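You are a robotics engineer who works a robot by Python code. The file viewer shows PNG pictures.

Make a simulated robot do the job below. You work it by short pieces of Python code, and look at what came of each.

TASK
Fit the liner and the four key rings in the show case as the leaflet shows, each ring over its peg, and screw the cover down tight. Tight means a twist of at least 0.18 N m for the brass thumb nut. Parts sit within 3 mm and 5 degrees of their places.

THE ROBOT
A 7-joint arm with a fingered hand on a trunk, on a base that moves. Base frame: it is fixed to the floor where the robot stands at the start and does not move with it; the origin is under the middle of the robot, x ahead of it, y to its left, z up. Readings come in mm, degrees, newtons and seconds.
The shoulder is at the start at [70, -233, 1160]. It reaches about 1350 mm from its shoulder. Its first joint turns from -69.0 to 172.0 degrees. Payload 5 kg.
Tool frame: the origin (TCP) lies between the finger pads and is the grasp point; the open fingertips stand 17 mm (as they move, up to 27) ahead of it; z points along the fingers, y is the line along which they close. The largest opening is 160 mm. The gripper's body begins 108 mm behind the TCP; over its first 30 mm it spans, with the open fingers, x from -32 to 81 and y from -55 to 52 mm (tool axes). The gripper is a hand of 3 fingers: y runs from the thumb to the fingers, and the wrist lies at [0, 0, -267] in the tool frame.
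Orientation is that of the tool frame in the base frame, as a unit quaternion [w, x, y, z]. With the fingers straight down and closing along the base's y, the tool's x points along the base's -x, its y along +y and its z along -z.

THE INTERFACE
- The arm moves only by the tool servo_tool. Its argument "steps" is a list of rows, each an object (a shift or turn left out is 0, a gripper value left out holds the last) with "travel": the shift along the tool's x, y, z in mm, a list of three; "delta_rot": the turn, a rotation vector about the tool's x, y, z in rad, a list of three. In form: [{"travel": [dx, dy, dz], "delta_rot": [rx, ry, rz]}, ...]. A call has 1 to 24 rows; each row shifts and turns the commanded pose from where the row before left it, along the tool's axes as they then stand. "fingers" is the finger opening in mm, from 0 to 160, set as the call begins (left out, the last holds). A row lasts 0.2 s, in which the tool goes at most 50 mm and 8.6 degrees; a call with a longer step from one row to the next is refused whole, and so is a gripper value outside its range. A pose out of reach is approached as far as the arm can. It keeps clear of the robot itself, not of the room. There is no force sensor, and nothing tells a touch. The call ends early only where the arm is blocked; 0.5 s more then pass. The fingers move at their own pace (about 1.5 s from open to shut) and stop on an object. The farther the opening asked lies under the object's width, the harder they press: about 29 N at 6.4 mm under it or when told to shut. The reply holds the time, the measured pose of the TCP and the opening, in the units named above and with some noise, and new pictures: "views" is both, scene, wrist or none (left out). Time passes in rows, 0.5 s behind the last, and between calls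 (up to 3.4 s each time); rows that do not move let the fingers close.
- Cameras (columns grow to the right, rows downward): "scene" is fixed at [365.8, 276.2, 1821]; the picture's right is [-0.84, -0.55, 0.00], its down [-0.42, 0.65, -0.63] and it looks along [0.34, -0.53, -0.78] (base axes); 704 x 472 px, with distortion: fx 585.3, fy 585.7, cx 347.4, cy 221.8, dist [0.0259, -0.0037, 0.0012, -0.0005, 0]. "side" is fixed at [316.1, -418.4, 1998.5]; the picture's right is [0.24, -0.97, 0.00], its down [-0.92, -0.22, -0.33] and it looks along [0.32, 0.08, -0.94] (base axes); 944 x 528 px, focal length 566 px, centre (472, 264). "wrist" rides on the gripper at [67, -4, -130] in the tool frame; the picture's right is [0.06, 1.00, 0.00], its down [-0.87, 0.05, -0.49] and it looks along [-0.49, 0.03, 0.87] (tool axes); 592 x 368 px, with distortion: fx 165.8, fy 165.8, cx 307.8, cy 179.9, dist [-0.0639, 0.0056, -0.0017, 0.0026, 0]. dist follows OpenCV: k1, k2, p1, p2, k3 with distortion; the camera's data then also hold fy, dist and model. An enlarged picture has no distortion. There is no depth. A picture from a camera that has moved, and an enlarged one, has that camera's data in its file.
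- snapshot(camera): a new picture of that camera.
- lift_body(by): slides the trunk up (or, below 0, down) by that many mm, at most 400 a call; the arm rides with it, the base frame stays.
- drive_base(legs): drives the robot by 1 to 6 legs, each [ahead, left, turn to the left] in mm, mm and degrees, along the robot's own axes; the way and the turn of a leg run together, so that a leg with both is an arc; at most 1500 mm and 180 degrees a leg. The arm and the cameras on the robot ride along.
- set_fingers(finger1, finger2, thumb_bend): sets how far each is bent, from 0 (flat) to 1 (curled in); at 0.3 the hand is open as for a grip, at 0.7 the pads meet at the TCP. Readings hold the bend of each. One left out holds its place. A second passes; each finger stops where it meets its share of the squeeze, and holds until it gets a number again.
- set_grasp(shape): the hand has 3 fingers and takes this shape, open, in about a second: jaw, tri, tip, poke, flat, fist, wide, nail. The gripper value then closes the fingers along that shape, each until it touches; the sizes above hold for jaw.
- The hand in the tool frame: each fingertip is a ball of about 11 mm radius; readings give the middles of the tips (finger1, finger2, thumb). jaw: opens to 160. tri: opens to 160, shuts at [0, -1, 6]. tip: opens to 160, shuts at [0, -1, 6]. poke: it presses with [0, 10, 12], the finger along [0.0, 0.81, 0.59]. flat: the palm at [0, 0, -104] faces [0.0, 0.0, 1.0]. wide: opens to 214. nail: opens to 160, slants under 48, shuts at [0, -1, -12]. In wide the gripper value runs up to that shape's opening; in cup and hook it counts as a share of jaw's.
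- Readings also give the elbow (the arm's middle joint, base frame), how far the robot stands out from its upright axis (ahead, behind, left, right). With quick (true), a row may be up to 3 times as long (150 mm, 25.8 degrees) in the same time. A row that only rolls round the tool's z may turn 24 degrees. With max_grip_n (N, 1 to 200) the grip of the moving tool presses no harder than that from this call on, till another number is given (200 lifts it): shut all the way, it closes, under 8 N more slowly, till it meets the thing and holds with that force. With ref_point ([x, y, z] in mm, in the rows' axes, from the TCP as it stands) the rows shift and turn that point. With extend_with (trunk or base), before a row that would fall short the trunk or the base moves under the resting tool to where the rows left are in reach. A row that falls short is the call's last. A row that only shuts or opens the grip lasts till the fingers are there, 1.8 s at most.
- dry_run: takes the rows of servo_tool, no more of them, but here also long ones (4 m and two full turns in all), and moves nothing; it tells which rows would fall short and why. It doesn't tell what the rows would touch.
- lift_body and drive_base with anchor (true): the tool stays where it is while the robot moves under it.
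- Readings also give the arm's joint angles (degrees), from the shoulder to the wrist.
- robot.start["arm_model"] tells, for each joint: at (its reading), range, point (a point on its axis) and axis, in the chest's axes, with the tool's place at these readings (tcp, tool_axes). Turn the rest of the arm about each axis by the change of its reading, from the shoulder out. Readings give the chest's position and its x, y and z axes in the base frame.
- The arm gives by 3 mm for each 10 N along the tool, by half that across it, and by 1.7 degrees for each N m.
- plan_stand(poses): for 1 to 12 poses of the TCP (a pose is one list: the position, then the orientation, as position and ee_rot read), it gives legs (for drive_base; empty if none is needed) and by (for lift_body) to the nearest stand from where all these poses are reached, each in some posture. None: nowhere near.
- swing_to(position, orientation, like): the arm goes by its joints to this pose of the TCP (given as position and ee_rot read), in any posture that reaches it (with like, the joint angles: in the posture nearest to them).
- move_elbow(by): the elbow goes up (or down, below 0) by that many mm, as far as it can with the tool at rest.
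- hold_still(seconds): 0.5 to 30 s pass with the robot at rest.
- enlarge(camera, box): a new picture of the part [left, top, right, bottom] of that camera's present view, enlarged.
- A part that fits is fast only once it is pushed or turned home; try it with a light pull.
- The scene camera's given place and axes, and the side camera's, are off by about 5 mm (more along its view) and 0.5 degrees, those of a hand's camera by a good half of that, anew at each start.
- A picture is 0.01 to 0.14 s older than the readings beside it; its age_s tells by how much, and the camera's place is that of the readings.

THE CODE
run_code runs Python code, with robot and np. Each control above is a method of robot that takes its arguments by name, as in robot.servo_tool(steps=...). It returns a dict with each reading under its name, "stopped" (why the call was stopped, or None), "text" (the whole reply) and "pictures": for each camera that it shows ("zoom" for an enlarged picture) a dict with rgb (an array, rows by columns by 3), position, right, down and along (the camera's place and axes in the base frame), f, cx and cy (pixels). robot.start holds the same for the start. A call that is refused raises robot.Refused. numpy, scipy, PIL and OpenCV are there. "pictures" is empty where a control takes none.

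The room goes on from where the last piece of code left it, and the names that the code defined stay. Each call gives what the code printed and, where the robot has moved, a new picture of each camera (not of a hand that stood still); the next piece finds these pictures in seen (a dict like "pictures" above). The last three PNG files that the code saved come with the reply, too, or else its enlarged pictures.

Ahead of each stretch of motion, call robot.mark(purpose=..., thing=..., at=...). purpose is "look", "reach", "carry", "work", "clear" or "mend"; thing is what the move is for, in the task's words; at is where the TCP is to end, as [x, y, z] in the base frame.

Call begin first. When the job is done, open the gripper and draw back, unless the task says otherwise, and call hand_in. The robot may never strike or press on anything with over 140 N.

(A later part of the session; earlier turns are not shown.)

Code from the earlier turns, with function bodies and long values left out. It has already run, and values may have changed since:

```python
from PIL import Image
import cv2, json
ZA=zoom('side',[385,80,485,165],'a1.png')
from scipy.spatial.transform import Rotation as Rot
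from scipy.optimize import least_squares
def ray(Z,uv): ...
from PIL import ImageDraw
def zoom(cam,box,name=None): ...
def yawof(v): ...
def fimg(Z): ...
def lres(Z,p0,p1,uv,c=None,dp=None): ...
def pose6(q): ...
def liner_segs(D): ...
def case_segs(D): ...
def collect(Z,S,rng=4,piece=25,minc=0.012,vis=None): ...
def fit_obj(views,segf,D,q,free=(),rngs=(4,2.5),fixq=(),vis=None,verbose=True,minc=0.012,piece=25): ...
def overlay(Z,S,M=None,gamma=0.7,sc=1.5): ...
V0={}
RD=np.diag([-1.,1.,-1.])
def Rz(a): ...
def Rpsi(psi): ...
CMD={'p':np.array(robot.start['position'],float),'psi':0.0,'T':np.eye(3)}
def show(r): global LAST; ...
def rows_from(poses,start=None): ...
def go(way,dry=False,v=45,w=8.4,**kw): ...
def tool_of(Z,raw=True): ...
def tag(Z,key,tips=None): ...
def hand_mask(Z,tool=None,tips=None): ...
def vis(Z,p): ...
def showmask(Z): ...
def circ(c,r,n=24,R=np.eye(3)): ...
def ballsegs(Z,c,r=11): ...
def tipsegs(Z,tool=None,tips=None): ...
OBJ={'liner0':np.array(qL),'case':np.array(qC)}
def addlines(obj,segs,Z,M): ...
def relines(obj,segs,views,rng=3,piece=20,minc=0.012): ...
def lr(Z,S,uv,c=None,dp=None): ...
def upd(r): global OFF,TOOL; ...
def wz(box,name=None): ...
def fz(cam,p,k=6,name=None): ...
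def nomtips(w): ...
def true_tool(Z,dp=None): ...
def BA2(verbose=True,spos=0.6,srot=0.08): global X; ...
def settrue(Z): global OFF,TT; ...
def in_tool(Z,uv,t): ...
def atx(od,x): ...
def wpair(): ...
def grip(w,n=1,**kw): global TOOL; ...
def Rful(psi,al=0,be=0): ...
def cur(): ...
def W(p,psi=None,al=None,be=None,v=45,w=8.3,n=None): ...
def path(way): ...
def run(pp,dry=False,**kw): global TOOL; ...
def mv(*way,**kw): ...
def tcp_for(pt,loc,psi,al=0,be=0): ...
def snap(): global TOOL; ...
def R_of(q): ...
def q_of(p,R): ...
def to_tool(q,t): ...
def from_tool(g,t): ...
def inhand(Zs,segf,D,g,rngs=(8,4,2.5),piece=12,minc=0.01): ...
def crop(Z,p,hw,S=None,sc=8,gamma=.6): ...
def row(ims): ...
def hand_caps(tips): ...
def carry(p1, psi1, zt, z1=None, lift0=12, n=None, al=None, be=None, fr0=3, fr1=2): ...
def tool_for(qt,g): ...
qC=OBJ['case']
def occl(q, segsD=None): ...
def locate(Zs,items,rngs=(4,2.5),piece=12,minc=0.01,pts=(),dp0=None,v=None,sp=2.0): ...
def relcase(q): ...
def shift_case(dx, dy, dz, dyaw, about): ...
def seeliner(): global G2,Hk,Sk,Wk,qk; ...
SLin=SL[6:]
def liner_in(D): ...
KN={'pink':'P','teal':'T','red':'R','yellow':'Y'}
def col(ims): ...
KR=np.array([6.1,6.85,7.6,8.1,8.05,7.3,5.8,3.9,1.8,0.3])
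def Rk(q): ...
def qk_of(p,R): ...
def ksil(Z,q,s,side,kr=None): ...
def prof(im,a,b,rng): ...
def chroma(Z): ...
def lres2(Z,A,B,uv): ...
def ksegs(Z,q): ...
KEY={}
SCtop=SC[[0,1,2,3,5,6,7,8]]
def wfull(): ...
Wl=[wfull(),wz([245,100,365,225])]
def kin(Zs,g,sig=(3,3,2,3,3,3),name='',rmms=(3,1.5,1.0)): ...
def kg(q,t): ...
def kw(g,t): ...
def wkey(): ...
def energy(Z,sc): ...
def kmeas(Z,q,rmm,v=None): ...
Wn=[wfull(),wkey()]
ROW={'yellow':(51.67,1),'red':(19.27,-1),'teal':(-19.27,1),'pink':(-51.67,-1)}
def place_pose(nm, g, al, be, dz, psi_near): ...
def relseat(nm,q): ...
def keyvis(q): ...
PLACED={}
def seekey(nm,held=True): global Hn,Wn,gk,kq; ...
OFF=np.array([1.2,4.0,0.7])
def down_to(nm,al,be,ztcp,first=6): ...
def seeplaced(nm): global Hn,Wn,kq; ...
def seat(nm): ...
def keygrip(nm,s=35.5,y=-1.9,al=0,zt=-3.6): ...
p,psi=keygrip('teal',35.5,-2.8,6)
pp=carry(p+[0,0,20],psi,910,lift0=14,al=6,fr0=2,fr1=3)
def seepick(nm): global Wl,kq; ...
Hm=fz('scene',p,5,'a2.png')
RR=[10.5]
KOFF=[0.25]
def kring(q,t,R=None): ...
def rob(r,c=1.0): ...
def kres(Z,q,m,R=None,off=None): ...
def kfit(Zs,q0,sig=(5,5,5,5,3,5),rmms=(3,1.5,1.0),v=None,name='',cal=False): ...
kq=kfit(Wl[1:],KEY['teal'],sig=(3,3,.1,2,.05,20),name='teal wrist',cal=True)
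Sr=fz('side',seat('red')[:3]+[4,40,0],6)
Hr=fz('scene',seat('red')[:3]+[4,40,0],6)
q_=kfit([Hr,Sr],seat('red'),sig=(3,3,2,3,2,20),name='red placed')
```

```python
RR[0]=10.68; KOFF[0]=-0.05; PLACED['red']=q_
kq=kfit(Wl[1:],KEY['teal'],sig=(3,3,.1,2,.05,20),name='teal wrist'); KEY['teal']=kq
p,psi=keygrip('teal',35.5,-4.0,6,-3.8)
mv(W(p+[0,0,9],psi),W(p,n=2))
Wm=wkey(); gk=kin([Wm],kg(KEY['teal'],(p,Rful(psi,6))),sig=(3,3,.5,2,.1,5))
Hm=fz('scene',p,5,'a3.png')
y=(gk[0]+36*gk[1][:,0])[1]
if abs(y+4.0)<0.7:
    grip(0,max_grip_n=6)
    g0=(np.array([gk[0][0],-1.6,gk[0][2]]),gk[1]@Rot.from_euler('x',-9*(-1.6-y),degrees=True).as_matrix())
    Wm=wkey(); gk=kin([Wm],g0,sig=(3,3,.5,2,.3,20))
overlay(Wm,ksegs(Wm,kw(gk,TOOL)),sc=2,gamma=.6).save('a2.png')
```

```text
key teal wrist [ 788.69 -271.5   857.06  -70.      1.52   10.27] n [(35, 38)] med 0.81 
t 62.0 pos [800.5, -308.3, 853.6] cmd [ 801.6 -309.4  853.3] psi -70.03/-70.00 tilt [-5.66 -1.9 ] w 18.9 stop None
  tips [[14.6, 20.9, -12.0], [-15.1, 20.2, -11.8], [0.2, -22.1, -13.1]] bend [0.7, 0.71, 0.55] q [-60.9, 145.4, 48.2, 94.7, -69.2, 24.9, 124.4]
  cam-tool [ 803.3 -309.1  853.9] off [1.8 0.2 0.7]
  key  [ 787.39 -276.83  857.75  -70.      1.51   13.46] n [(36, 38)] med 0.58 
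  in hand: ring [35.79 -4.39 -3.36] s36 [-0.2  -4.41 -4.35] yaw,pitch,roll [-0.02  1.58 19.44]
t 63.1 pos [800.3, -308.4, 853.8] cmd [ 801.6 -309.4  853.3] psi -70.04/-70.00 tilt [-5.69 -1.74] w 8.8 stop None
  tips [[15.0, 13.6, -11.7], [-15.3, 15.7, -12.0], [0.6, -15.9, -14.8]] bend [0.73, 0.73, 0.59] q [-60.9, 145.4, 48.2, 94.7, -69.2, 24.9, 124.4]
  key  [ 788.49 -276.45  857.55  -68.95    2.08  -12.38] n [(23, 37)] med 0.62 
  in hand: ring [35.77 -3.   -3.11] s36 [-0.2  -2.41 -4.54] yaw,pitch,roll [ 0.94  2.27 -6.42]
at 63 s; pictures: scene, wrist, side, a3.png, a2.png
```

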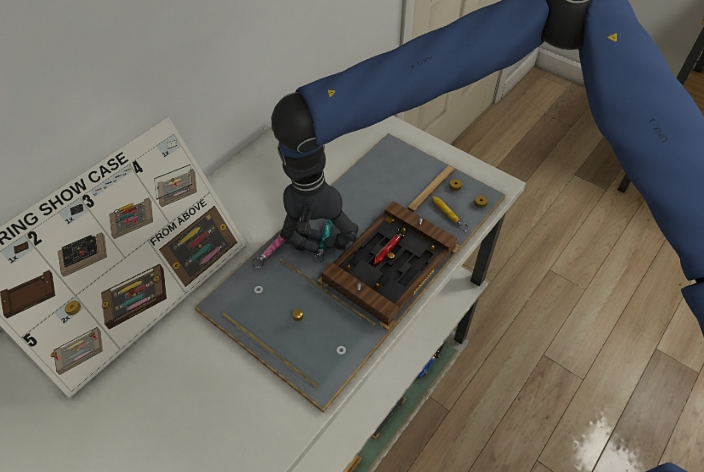

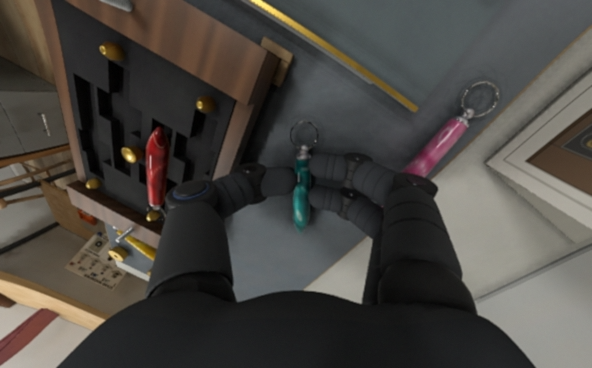

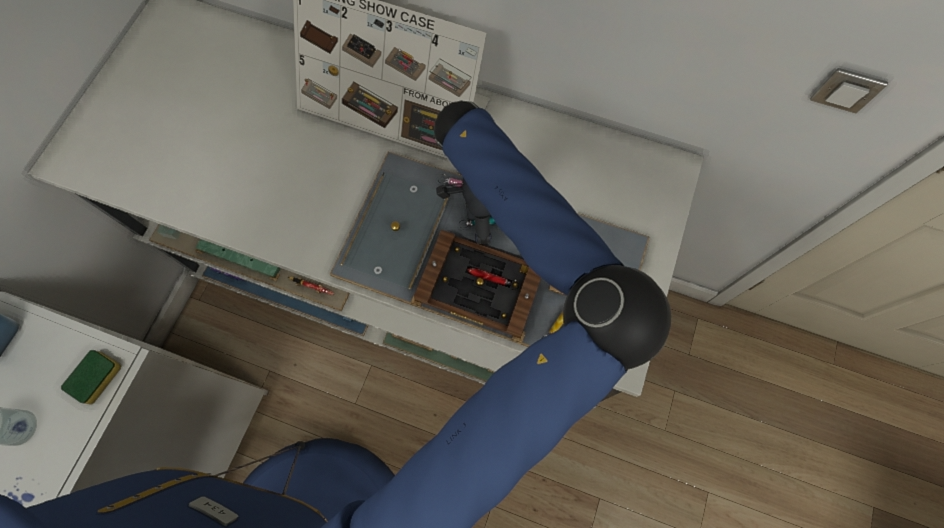

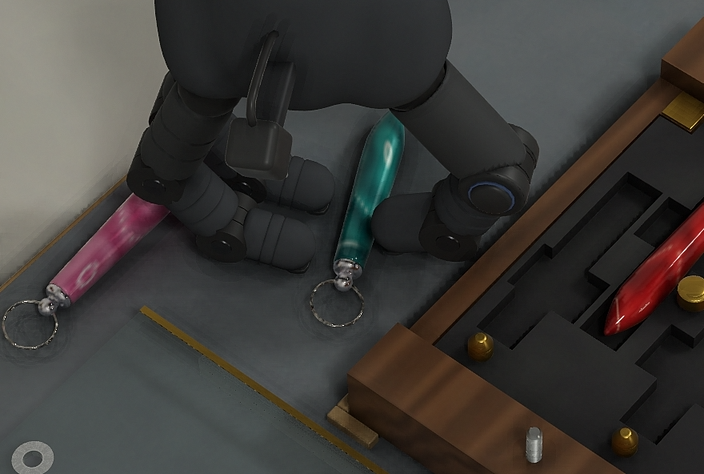

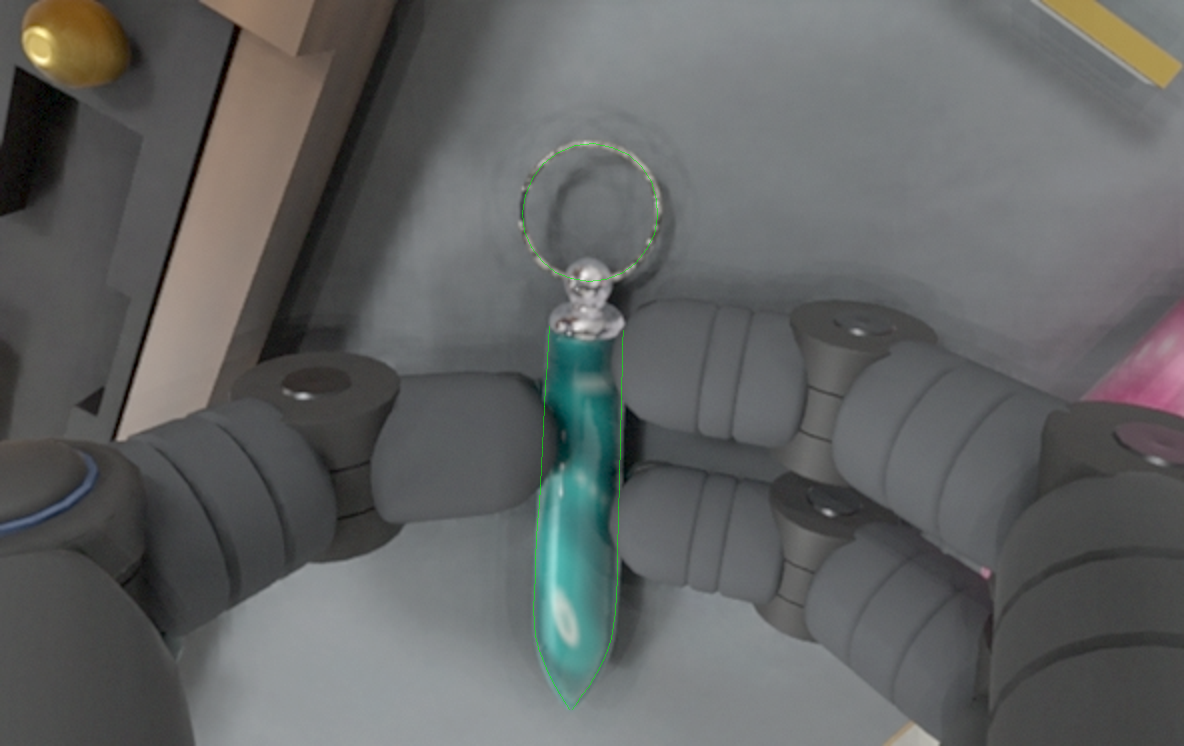

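```python
robot.mark(purpose='carry',thing='teal key ring',at=place_pose('teal',gk,0,0,5,-96)[0].tolist())
def lift_and_carry(nm,psi_near,off,allim=(-7,2),extra={}):
    global gk,OFF,Wm
    p=CMD['p']+OFF
    mv(W(p+[0,0,16],n=2))
    z0=(gk[0]+36*gk[1][:,0])[2]
    Wm=wkey(); gk=kin([Wm],gk,sig=(3,3,2,2,.5,20))
    overlay(Wm,ksegs(Wm,kw(gk,TOOL)),sc=2,gamma=.6).save('a3.png')
    if abs((gk[0]+36*gk[1][:,0])[2]-z0)>2.5 or LAST['width']<4: print('CHECK GRIP'); return
    roll=Rot.from_matrix(RD@gk[1]).as_euler('ZYX',degrees=True)[2]; al=float(np.clip(roll,*allim))
    p,psi=place_pose(nm,gk,al,0,16,psi_near); OFF=np.array(off,float)
    pp=carry(p,psi,913,lift0=0,al=al,fr0=3,fr1=2)
    if 'every row' in run(pp,dry=True)['text']:
        run(pp); seekey(nm)
def seekey(nm):
    global Wn,Hn,gk,kq
    Wn=[wz([160,10,460,290]),wkey()]
    gk=kin(Wn[1:],gk,sig=(2,2,.3,2,.15,5),rmms=(2,1.0))
    pred=CMD['p']+OFF-TOOL[0]; q0=kw(gk,(TOOL[0]+pred,TOOL[1]))
    locate(Wn,[(qC,SCtop),(OBJ['liner'],SLin)],dp0=np.r_[pred,0,0,0],rngs=(5,3,2),v=keyvis([q0]+list(PLACED.values())))
    Hn=fz('scene',seat(nm)[:3]+30*Rk(seat(nm))[:,0],6); Hn['tool']=TT
    kq=kw(gk,TT); relseat(nm,kq)
    kq=kfit([Wn[1],Hn],kq,sig=(2,2,1,2,.3,10),name='both',rmms=(2,1)); relseat(nm,kq)
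    overlay(Wn[1],np.r_[ksegs(Wn[1],kq),pose6(OBJ['liner'])(SLin)],sc=2,gamma=.6).save('a1.png')
    overlay(Hn,ksegs(Hn,kq),sc=2,gamma=.6).save('a2.png')
lift_and_carry('teal',-96,[0.8,4.1,0.7])
```

```text
t 64.0 pos [800.6, -308.2, 870.2] cmd [ 801.6 -309.4  869.3] psi -70.04/-70.00 tilt [-5.69 -1.74] w 6.6 stop None
  tips [[15.0, 13.6, -11.7], [-15.0, 14.1, -11.3], [-0.3, -16.7, -13.1]] bend [0.73, 0.73, 0.59] q [-59.6, 145.5, 48.3, 94.8, -69.9, 26.0, 124.2]
  cam-tool [ 802.  -307.7  871.2] off [0.4 1.6 2. ]
  key  [ 788.09 -275.    872.52  -69.92    1.85  -12.16] n [(23, 38)] med 0.47 
  in hand: ring [35.49 -2.06 -0.98] s36 [-0.49 -2.07 -2.24] yaw,pitch,roll [-0.01  2.   -6.09]
every row is in reach
fingertips at the last pose, as now bent (base frame): [[660.0, -291.0, 899.0], [658.0, -321.0, 899.0], [630.0, -303.0, 897.0]]
t 66.3 pos [646.7, -306.3, 886.1] cmd [ 648.4 -306.6  885.2] psi -95.84/-95.90 tilt [ 5.81 -0.46] w 6.3 stop None
  tips [[15.0, 13.6, -11.7], [-15.0, 14.1, -11.3], [-0.3, -16.7, -13.1]] bend [0.73, 0.73, 0.59] q [-50.1, 131.1, 48.6, 125.7, -66.3, 9.0, 166.5]
  cam-tool [ 648.  -306.3  886.5] off [-0.5  0.3  1.3]
  key  [ 649.22 -270.86  887.51  -95.6     1.84    2.98] n [(28, 38)] med 0.51 
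  in hand: ring [35.37 -2.27 -1.08] s36 [-0.6  -1.99 -2.36] yaw,pitch,roll [ 0.45  2.04 -2.92]
  locate n 91 med 0.12 inl 0.99 dp [ 0.43  4.69 -0.36] [-0.08  0.19  0.22]
  TRUE [ 648.23 -301.73  886.22] psi -95.62 tilt [ 5.69 -0.42] OFF [-0.21  4.87  1.02]
  vs seat: ring [-0.5  -1.48 15.24] s36 [-0.53 -1.01 16.45] s77 [-0.55 -0.48 17.84] yaw 0.74 pitch 1.94 roll 2.8
  key both [ 649.25 -266.07  888.42  -95.27    1.59    1.7 ] n [(28, 38), (10, 38)] med 0.58 
  vs seat: ring [-0.72 -1.59 16.5 ] s36 [-0.74 -1.05 17.5 ] s77 [-0.76 -0.44 18.64] yaw 0.85 pitch 1.59 roll 1.7
at 66 s; pictures: scene, wrist, side, a3.png, a1.png, a2.png
```

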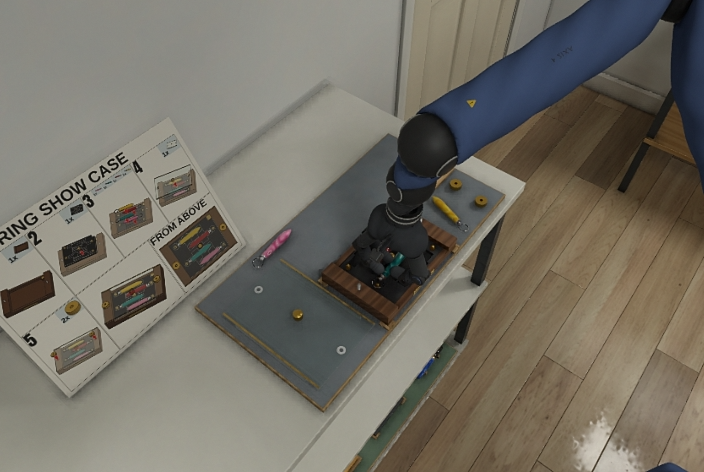

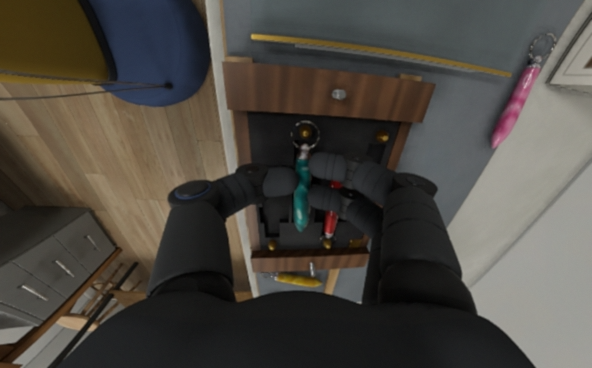

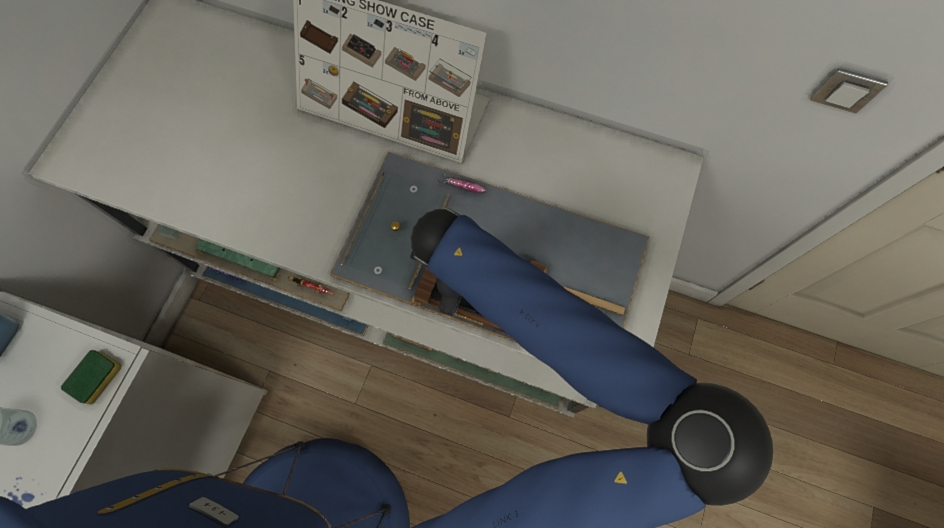

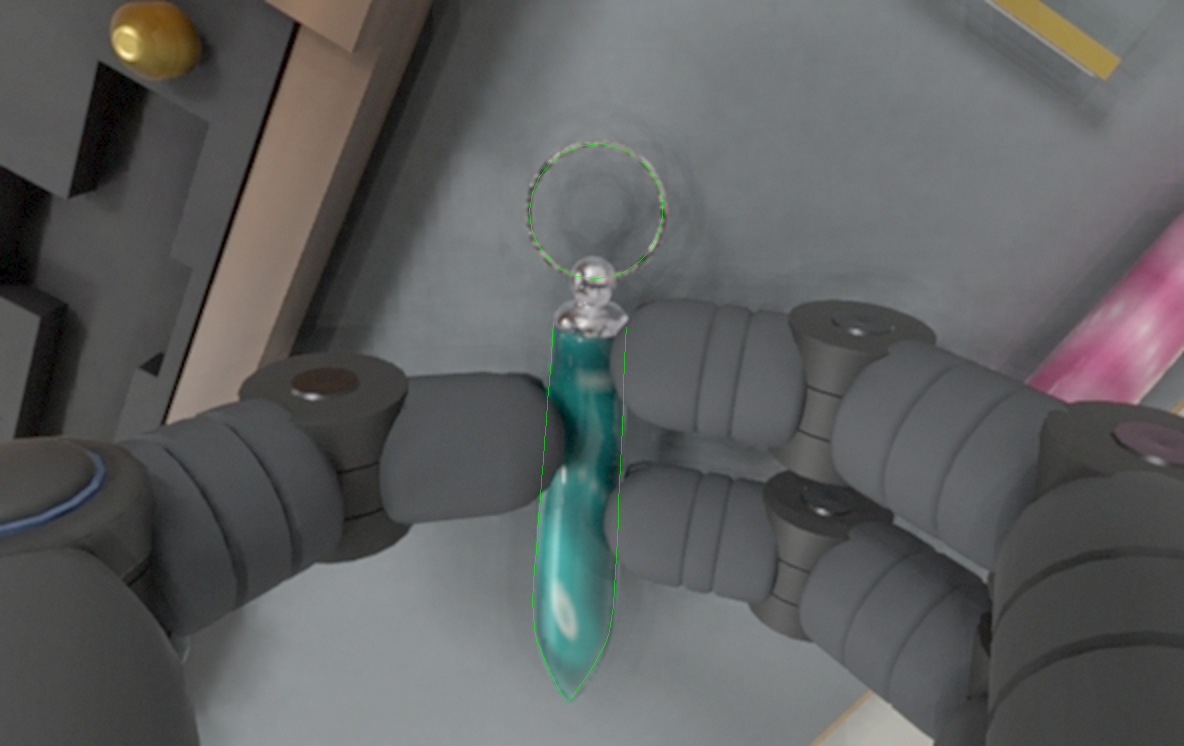

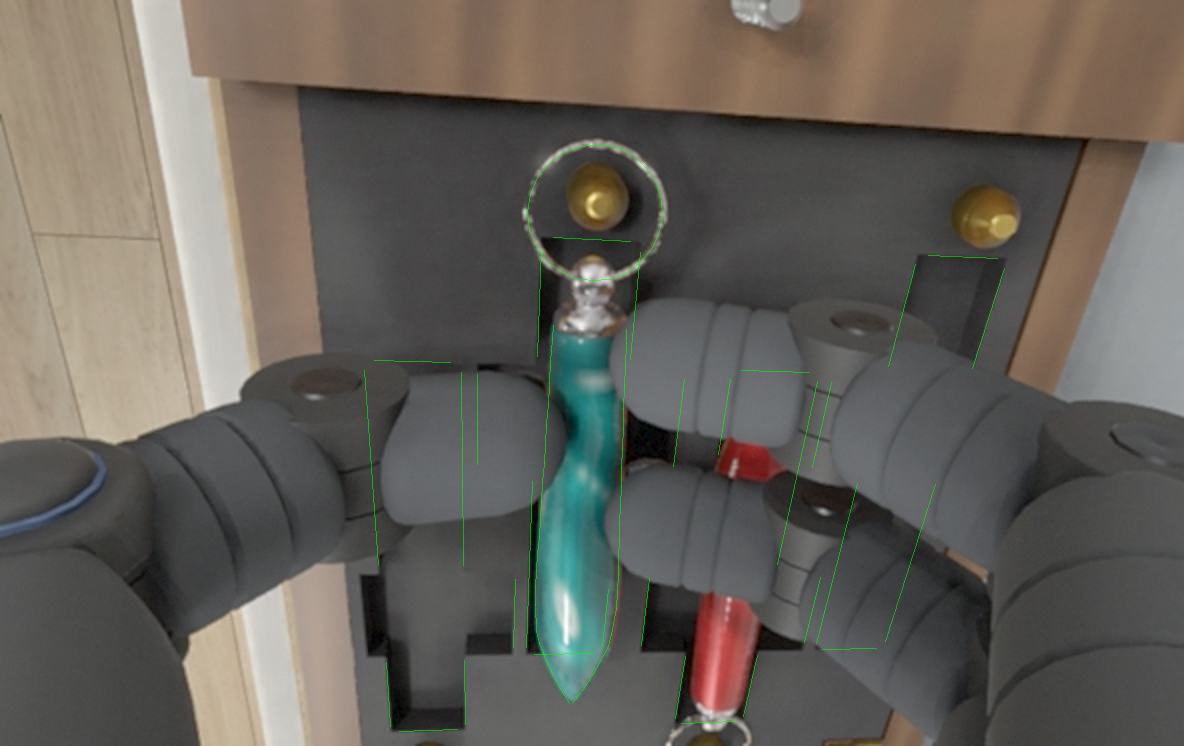

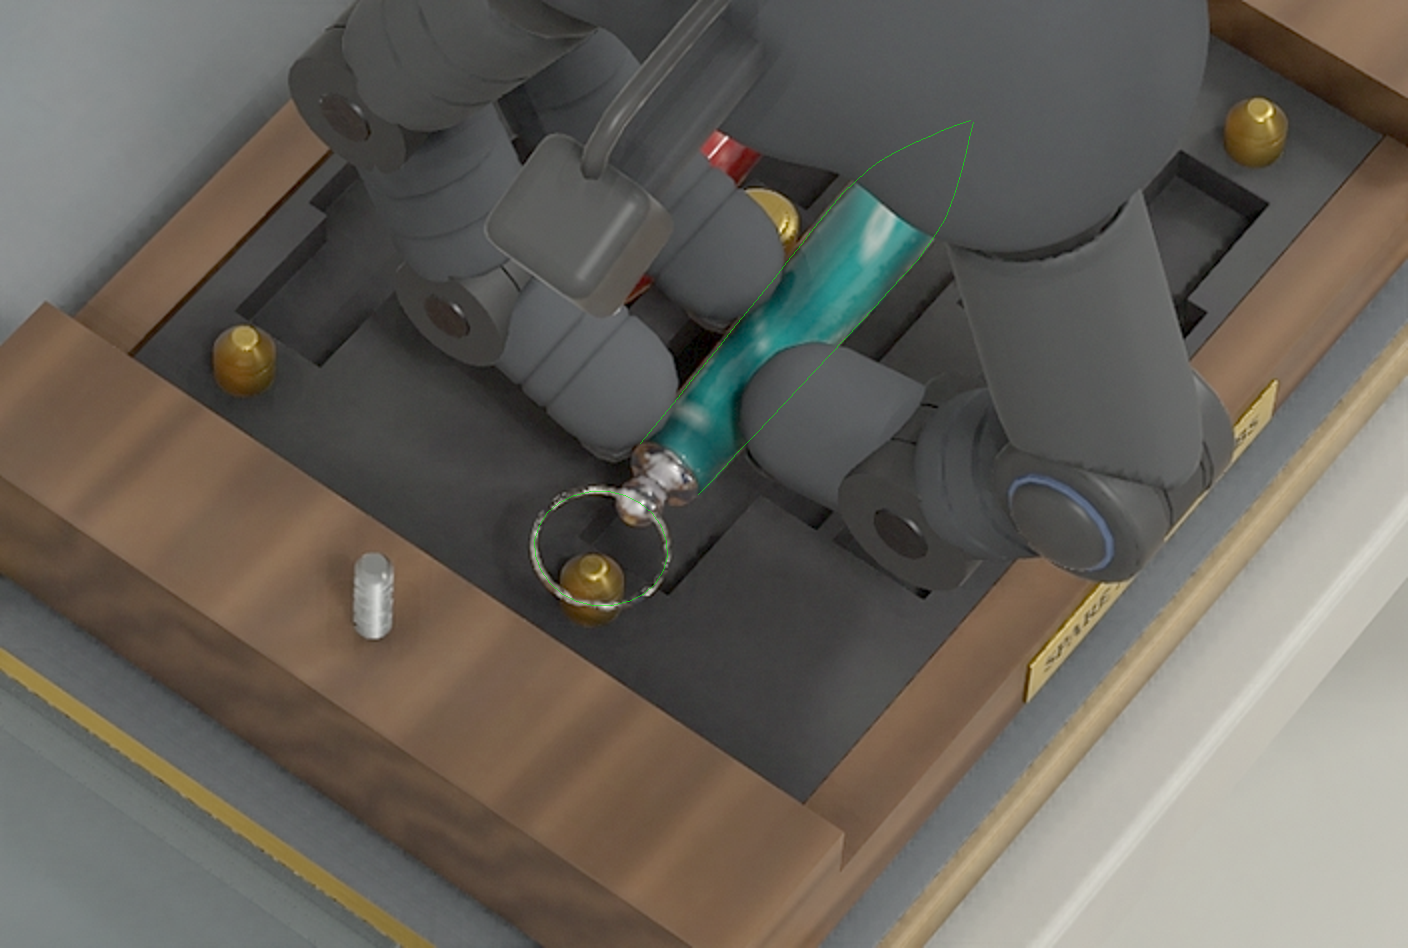

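```python
def down_to(nm,al,ztcp,first=8):
    global gk
    gk=kg(kq,TT); dpsi=(seat(nm)[3]-kq[3]+180)%360-180
    qs=seat(nm); m=kq[:3]+45*Rk(kq)[:,0]; ms=qs[:3]+44.7*Rk(qs)[:,0]
    p=CMD['p']+OFF; p=m+Rz(dpsi)@(p-m)+(ms-m); p[2]=OBJ['liner'][2]+ztcp
    mv(W(p+[0,0,first],CMD['psi']+dpsi,al),W(p,n=2))
    seekey(nm)
    R=Rk(qs); e=[R.T@(kq[:3]+s*Rk(kq)[:,0]-qs[:3])-[s,0,0] for s in(0,77)]
    return abs(e[0][0])<1.3 and abs(e[0][1])<1.3 and abs(e[1][1])<1.0
def seeplaced(nm):
    global Wn,Hn,kq
    Wn=[wz([160,10,460,290]),wkey()]
    pred=CMD['p']+OFF-TOOL[0]; q0=seat(nm); q0[4]=-0.8
    locate(Wn,[(qC,SCtop),(OBJ['liner'],SLin)],dp0=np.r_[pred,0,0,0],rngs=(4,2),v=keyvis([q0]+list(PLACED.values())))
    Hn=fz('scene',seat(nm)[:3]+30*Rk(seat(nm))[:,0],6); Hn['tool']=TT
    kq=kfit([Wn[1],Hn],q0,sig=(3,2,1,2,1,15),name='both'); relseat(nm,kq); PLACED[nm]=kq
    overlay(Wn[1],ksegs(Wn[1],kq),sc=2,gamma=.6).save('a1.png'); overlay(Hn,ksegs(Hn,kq),sc=2,gamma=.6).save('a2.png')
if down_to('teal',-4.5,1.8):
    robot.mark(purpose='clear',thing='teal key ring',at=(CMD['p']+OFF+[0,0,20]).tolist())
    grip(20); seeplaced('teal')
```

```text
t 67.3 pos [647.5, -305.7, 873.1] cmd [ 649.4 -307.2  871.6] psi -96.57/-96.75 tilt [ 4.43 -0.5 ] w 6.3 stop None
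  tips [[15.0, 13.6, -11.7], [-15.0, 14.1, -11.3], [-0.3, -16.7, -13.1]] bend [0.73, 0.73, 0.59] q [-51.3, 131.9, 48.0, 124.7, -65.9, 9.4, 166.9]
  cam-tool [ 649.3 -305.8  873.5] off [-0.2  1.4  1.9]
  key  [ 650.9  -270.3   875.56  -96.08    1.79    0.41] n [(23, 38)] med 0.59 
  in hand: ring [35.48 -2.24 -2.22] s36 [-0.5  -1.89 -3.3 ] yaw,pitch,roll [ 0.56  1.73 -4.08]
  locate n 81 med 0.12 inl 0.99 dp [-0.26  3.75 -0.77] [ 0.01 -0.   -0.06]
  TRUE [ 648.95 -302.05  872.76] psi -96.56 tilt [ 4.46 -0.52] OFF [-0.49  5.14  1.16]
  vs seat: ring [-0.41 -0.18  2.87] s36 [-0.42 -0.19  3.99] s77 [-0.44 -0.21  5.26] yaw -0.02 pitch 1.78 roll 0.4
  key both [ 650.66 -266.56  874.64  -96.11    1.89    0.19] n [(23, 38), (12, 37)] med 0.67 
  vs seat: ring [-0.38 -0.14  2.73] s36 [-0.4  -0.14  3.91] s77 [-0.43 -0.13  5.26] yaw 0.00 pitch 1.89 roll 0.2
t 68.4 pos [647.5, -305.7, 872.7] cmd [ 649.4 -307.2  871.6] psi -96.57/-96.75 tilt [ 4.43 -0.5 ] w 18.0 stop None
  tips [[14.7, 19.9, -11.0], [-14.6, 21.1, -11.1], [0.2, -22.5, -13.1]] bend [0.71, 0.7, 0.55] q [-51.3, 131.9, 48.0, 124.7, -65.8, 9.4, 166.9]
  locate n 83 med 0.11 inl 1.0 dp [ 0.14  3.76 -0.83] [-0.01  0.   -0.05]
  TRUE [ 649.36 -302.18  872.31] psi -96.55 tilt [ 4.45 -0.54] OFF [-0.08  5.01  0.72]
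  key both [ 650.59 -268.81  872.13  -96.79   -1.17    0.64] n [(33, 38), (15, 35)] med 0.6 
  vs seat: ring [1.86 0.03 0.22] s36 [ 1.85 -0.39 -0.52] s77 [ 1.84 -0.87 -1.35] yaw -0.67 pitch -1.17 roll 0.6
at 68 s; pictures: scene, wrist, side, a1.png, a2.png
```

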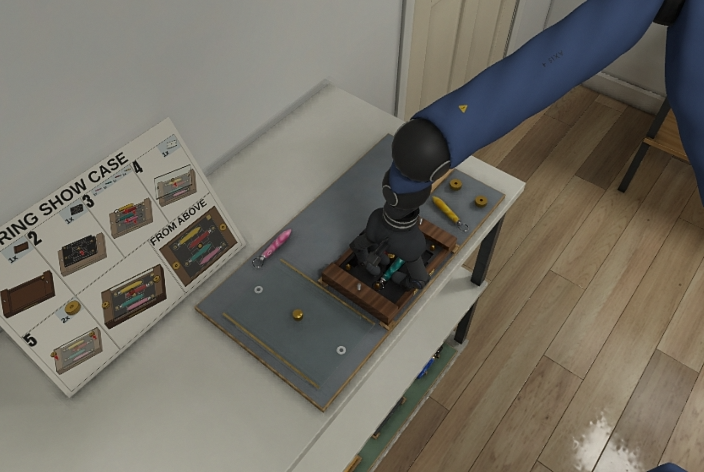

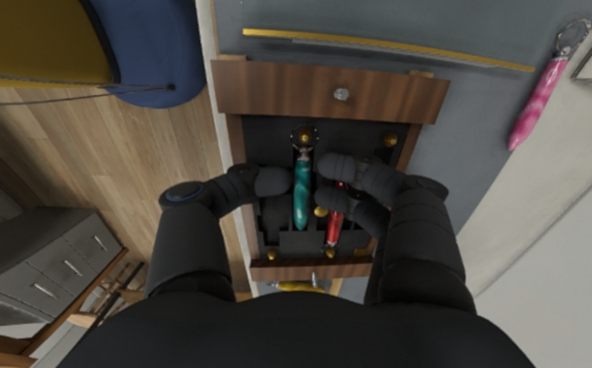

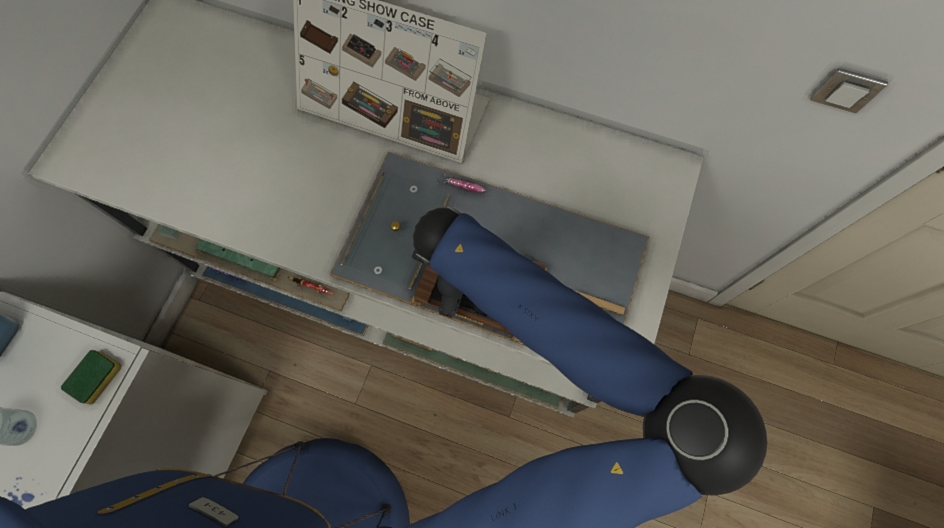

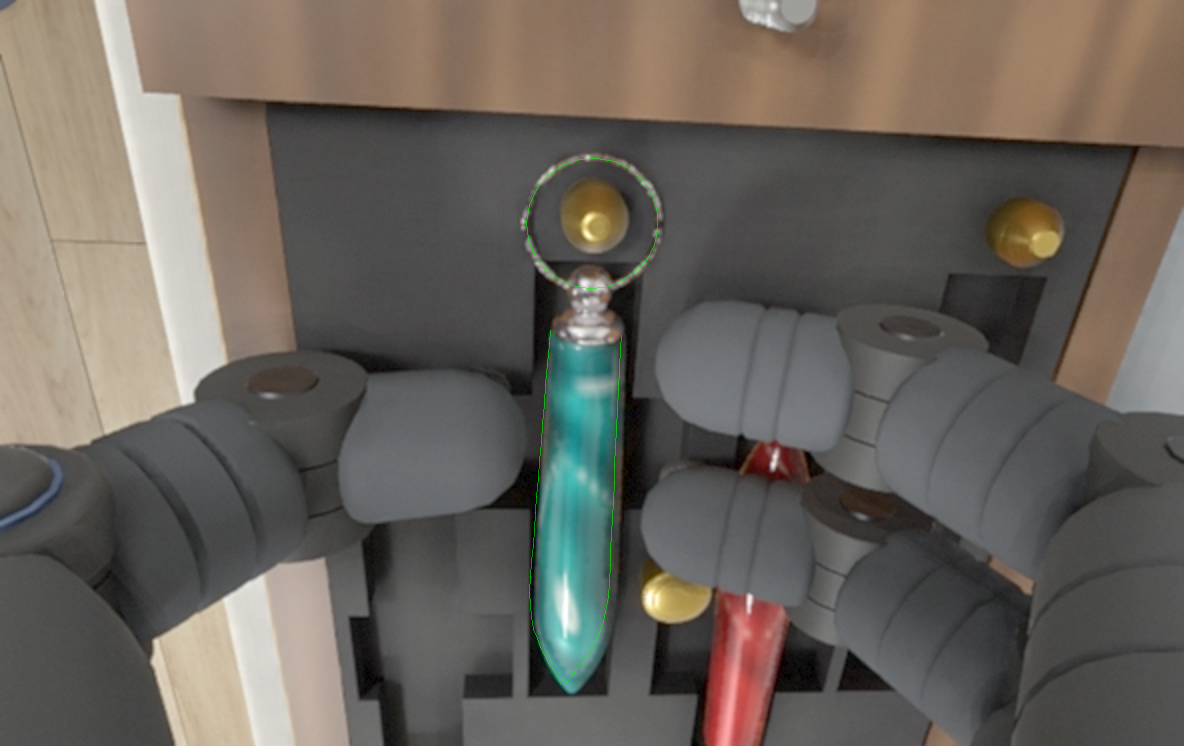

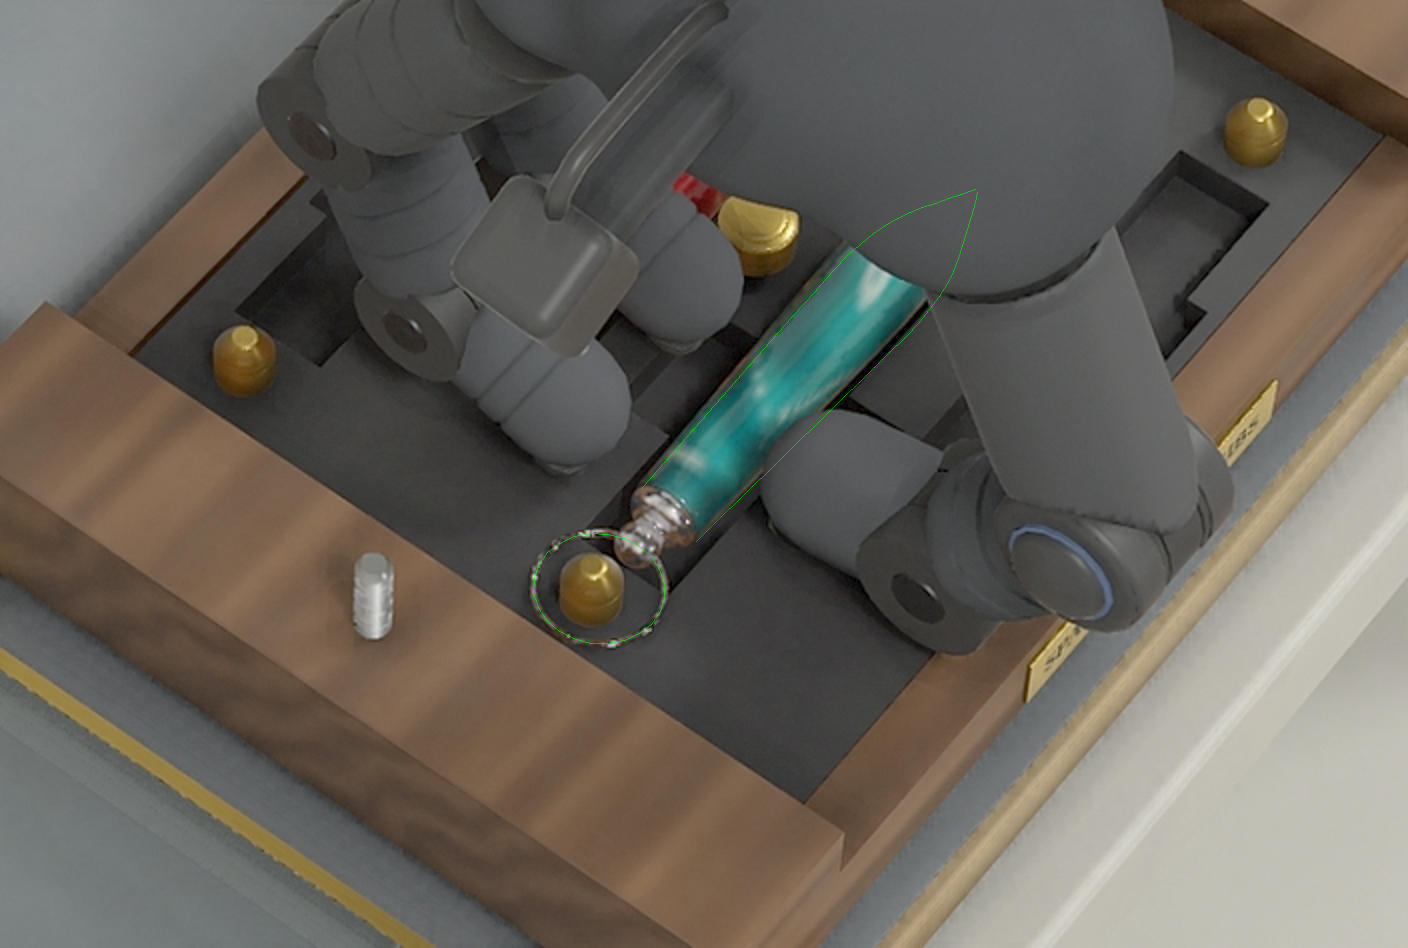

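```python
ZA2=zoom('side',[395,95,470,160])
src=np.float32([[285,122],[646,238],[604,464],[261,351]]) # far-left, far-right, near-right, near-left corners of the case in ZA
s=5;dst=np.float32([[10,10],[10+234.7,10],[10+234.7,170],[10,170]])*s
Hh_=cv2.getPerspectiveTransform(src,dst); im=cv2.warpPerspective(ZA['rgb'],Hh_,(int(255*s),180*s),flags=cv2.INTER_CUBIC)
I=Image.fromarray(((im/255.)**.6*255).astype(np.uint8)); d=ImageDraw.Draw(I,'RGBA')
for nm,(x,sg) in ROW.items():
    u,v=(127.35-sg*70.5)*s,(90-x)*s
    d.ellipse([u-10.68*s,v-10.68*s,u+10.68*s,v+10.68*s],outline=(0,255,0,120)); d.ellipse([u-5.2*s,v-5.2*s,u+5.2*s,v+5.2*s],outline=(0,255,0,120)); d.line([u+sg*103.3*s,v-20,u+sg*103.3*s,v+20],fill=(0,255,0,200))
I.save('a1.png')
for nm in('yellow','pink'):
    c_=KEY[nm][:3]+45*Rk(KEY[nm])[:,0]; Hy=fz('scene',c_,6); Sy=fz('side',c_,6)
    KEY[nm]=kfit([Hy],KEY[nm],sig=(4,4,.1,3,.05,30),name=nm,rmms=(4,2,1))
    overlay(Hy,ksegs(Hy,KEY[nm]),sc=1.5,gamma=.6).save('a2.png' if nm=='yellow' else 'a3.png')
```

```text
key yellow [ 577.96 -499.66  857.    -23.45    1.51   12.11] n [(45, 38)] med 0.62 
  key pink [ 886.82 -195.81  857.01  -94.      1.52    9.52] n [(46, 38)] med 0.28
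at 68 s; pictures: a1.png, a2.png, a3.png
```

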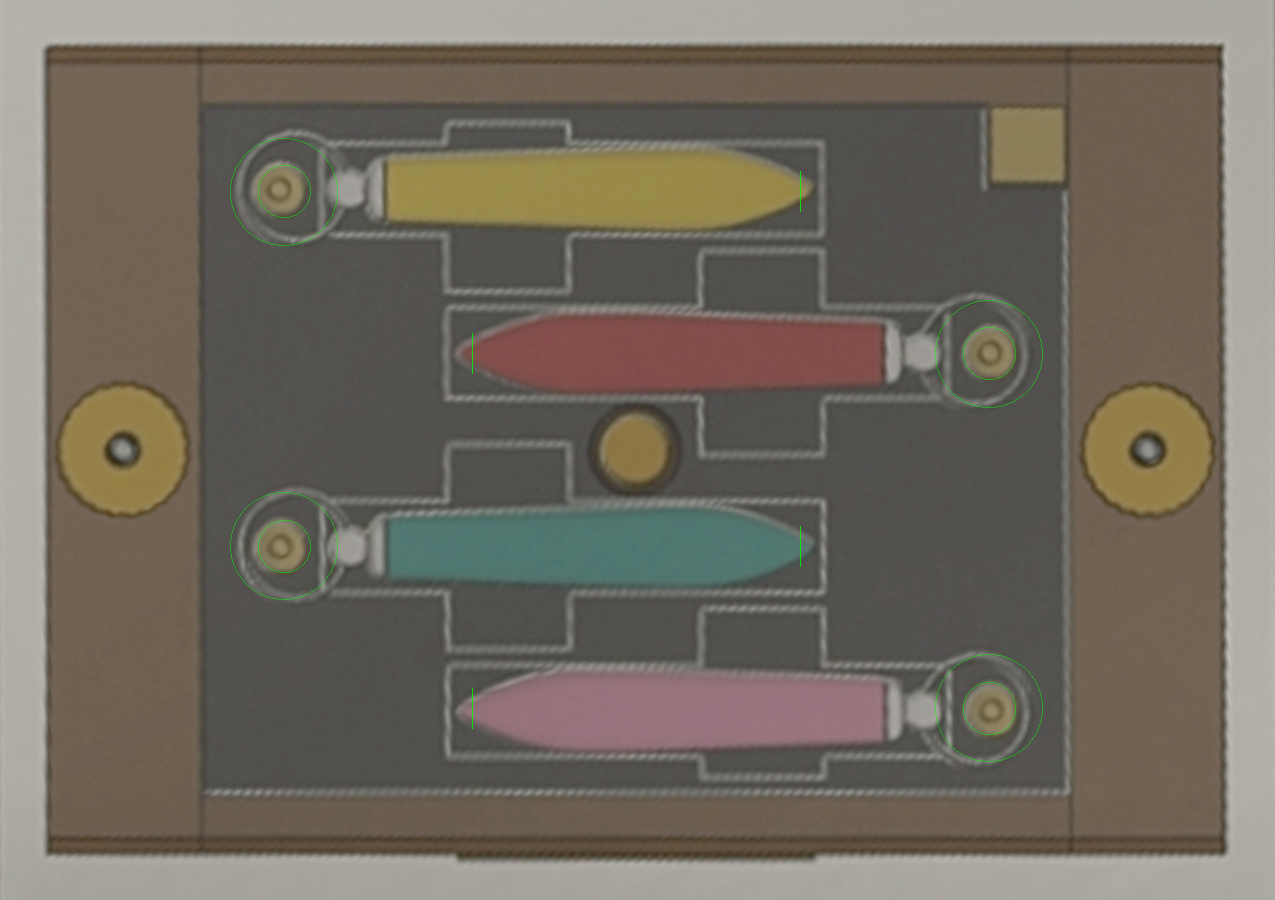

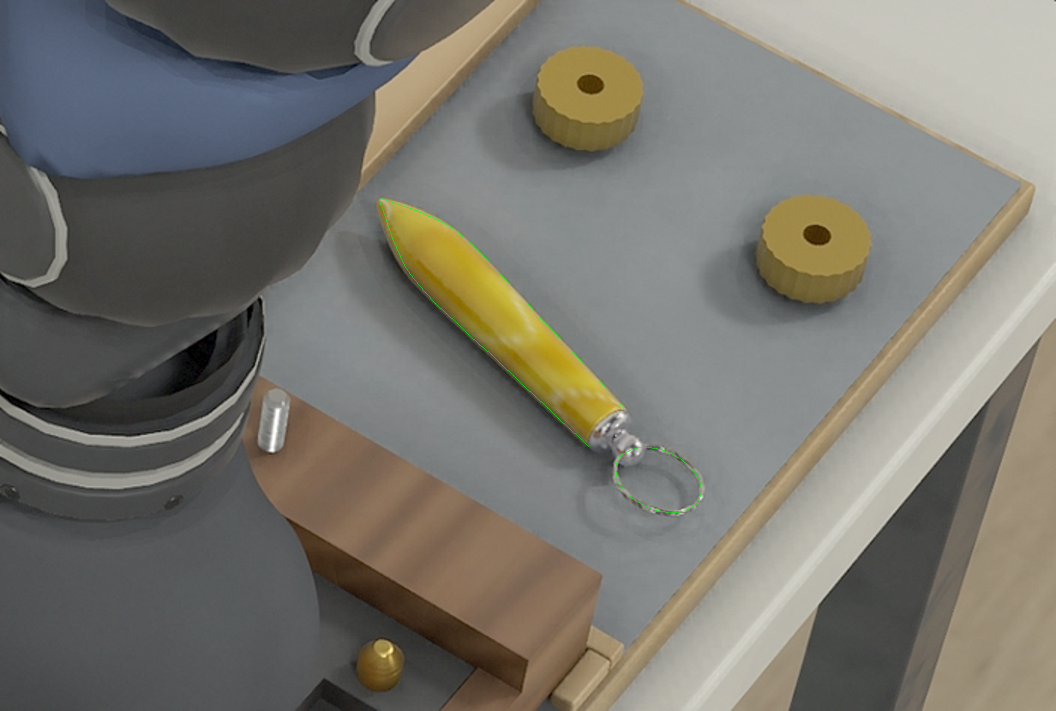

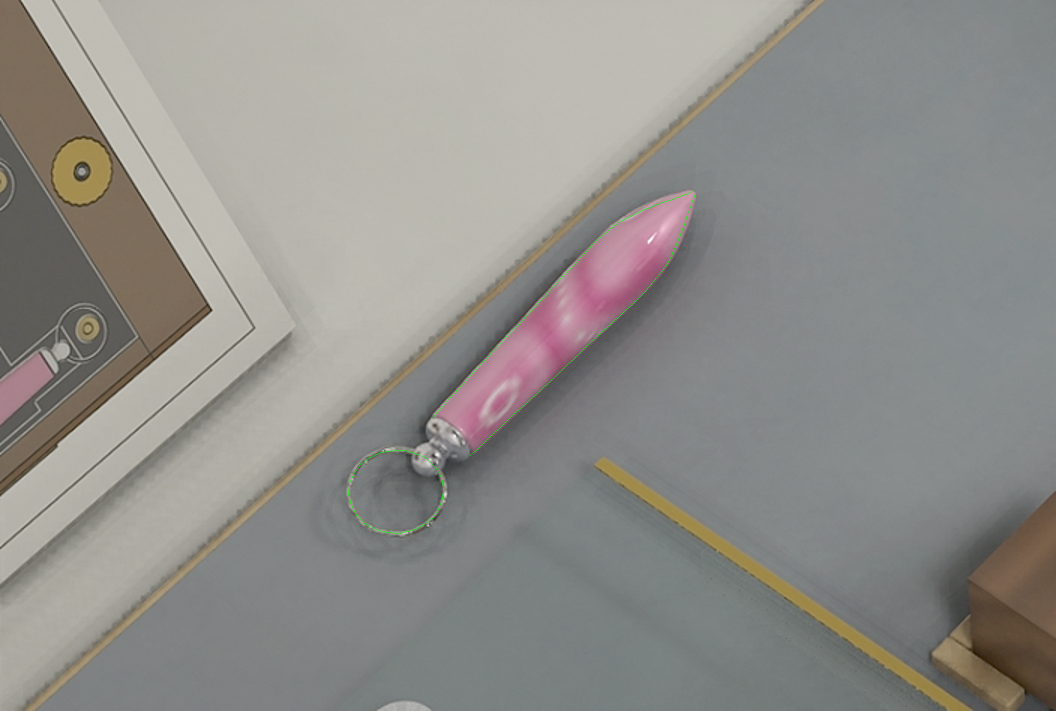

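```python
def seat(nm):
    x,s=ROW[nm]; ql=OBJ['liner']; p=ql[:3]+Rz(ql[3]-180)@np.array([x,s*68.0,1.1]); return np.r_[p,ql[3]-180-90*s,0,0]
KEY['yellow'][2]=856.7
p,psi=keygrip('yellow',43,-2.1,-8,-3.4)
robot.mark(purpose='reach',thing='yellow key ring',at=p.tolist())
OFF=np.array([0.2,4.3,0.7])
pp=carry(p+[0,0,24],psi,918,lift0=14,al=-8,fr0=2,fr1=3)
def seepick(nm,s=35.5):
    global Wl,kq
    Wl=[wz([0,0,592,300]),wz([245,100,365,225])]
    locate(Wl,[(qC,SCtop),(OBJ['liner'],SLin)],dp0=np.r_[CMD['p']+OFF-TOOL[0],0,0,0],rngs=(5,3,2),v=keyvis(list(PLACED.values())),piece=20)
    kq=kfit(Wl[1:],KEY[nm],sig=(3,3,.1,2,.05,4),name=nm); print(KEY[nm])
    g=kg(kq,TT); print('  grip point in tool',(g[0]+s*g[1][:,0]).round(2))
    overlay(Wl[1],ksegs(Wl[1],kq),sc=2,gamma=.6).save('a1.png')
if 'every row' in run(pp,dry=True)['text']:
    run(pp); seepick('yellow',43); Hm=fz('scene',p,5,'a2.png')
```

```text
every row is in reach
fingertips at the last pose, as now bent (base frame): [[610.0, -495.0, 892.0], [638.0, -506.0, 892.0], [607.0, -539.0, 888.0]]
t 71.3 pos [617.0, -517.5, 878.8] cmd [ 618.2 -518.7  878.1] psi -23.46/-23.45 tilt [2.88 7.11] w 18.2 stop None
  tips [[14.7, 19.9, -11.0], [-14.6, 21.1, -11.1], [0.2, -22.5, -13.1]] bend [0.7, 0.7, 0.55] q [-32.3, 112.1, 27.3, 116.5, -68.3, 16.7, 64.5]
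  cam-tool [ 617.8 -517.1  879.5] off [-0.4  1.7  1.4]
  locate n 35 med 0.16 inl 0.97 dp [ 1.08  1.35 -0.71] [ 0.03  0.15 -0.05]
  TRUE [ 618.52 -515.7   878.6 ] psi -23.47 tilt [2.91 7.18] OFF [0.31 3.03 0.53]
  key yellow [ 578.11 -500.44  856.72  -23.11    1.53    9.72] n [(41, 37)] med 0.39 
[ 577.959 -499.662  856.7    -23.452    1.513   12.115]
  grip point in tool [ 0.09 -4.61 20.29]
at 71 s; pictures: scene, wrist, side, a1.png, a2.png
```

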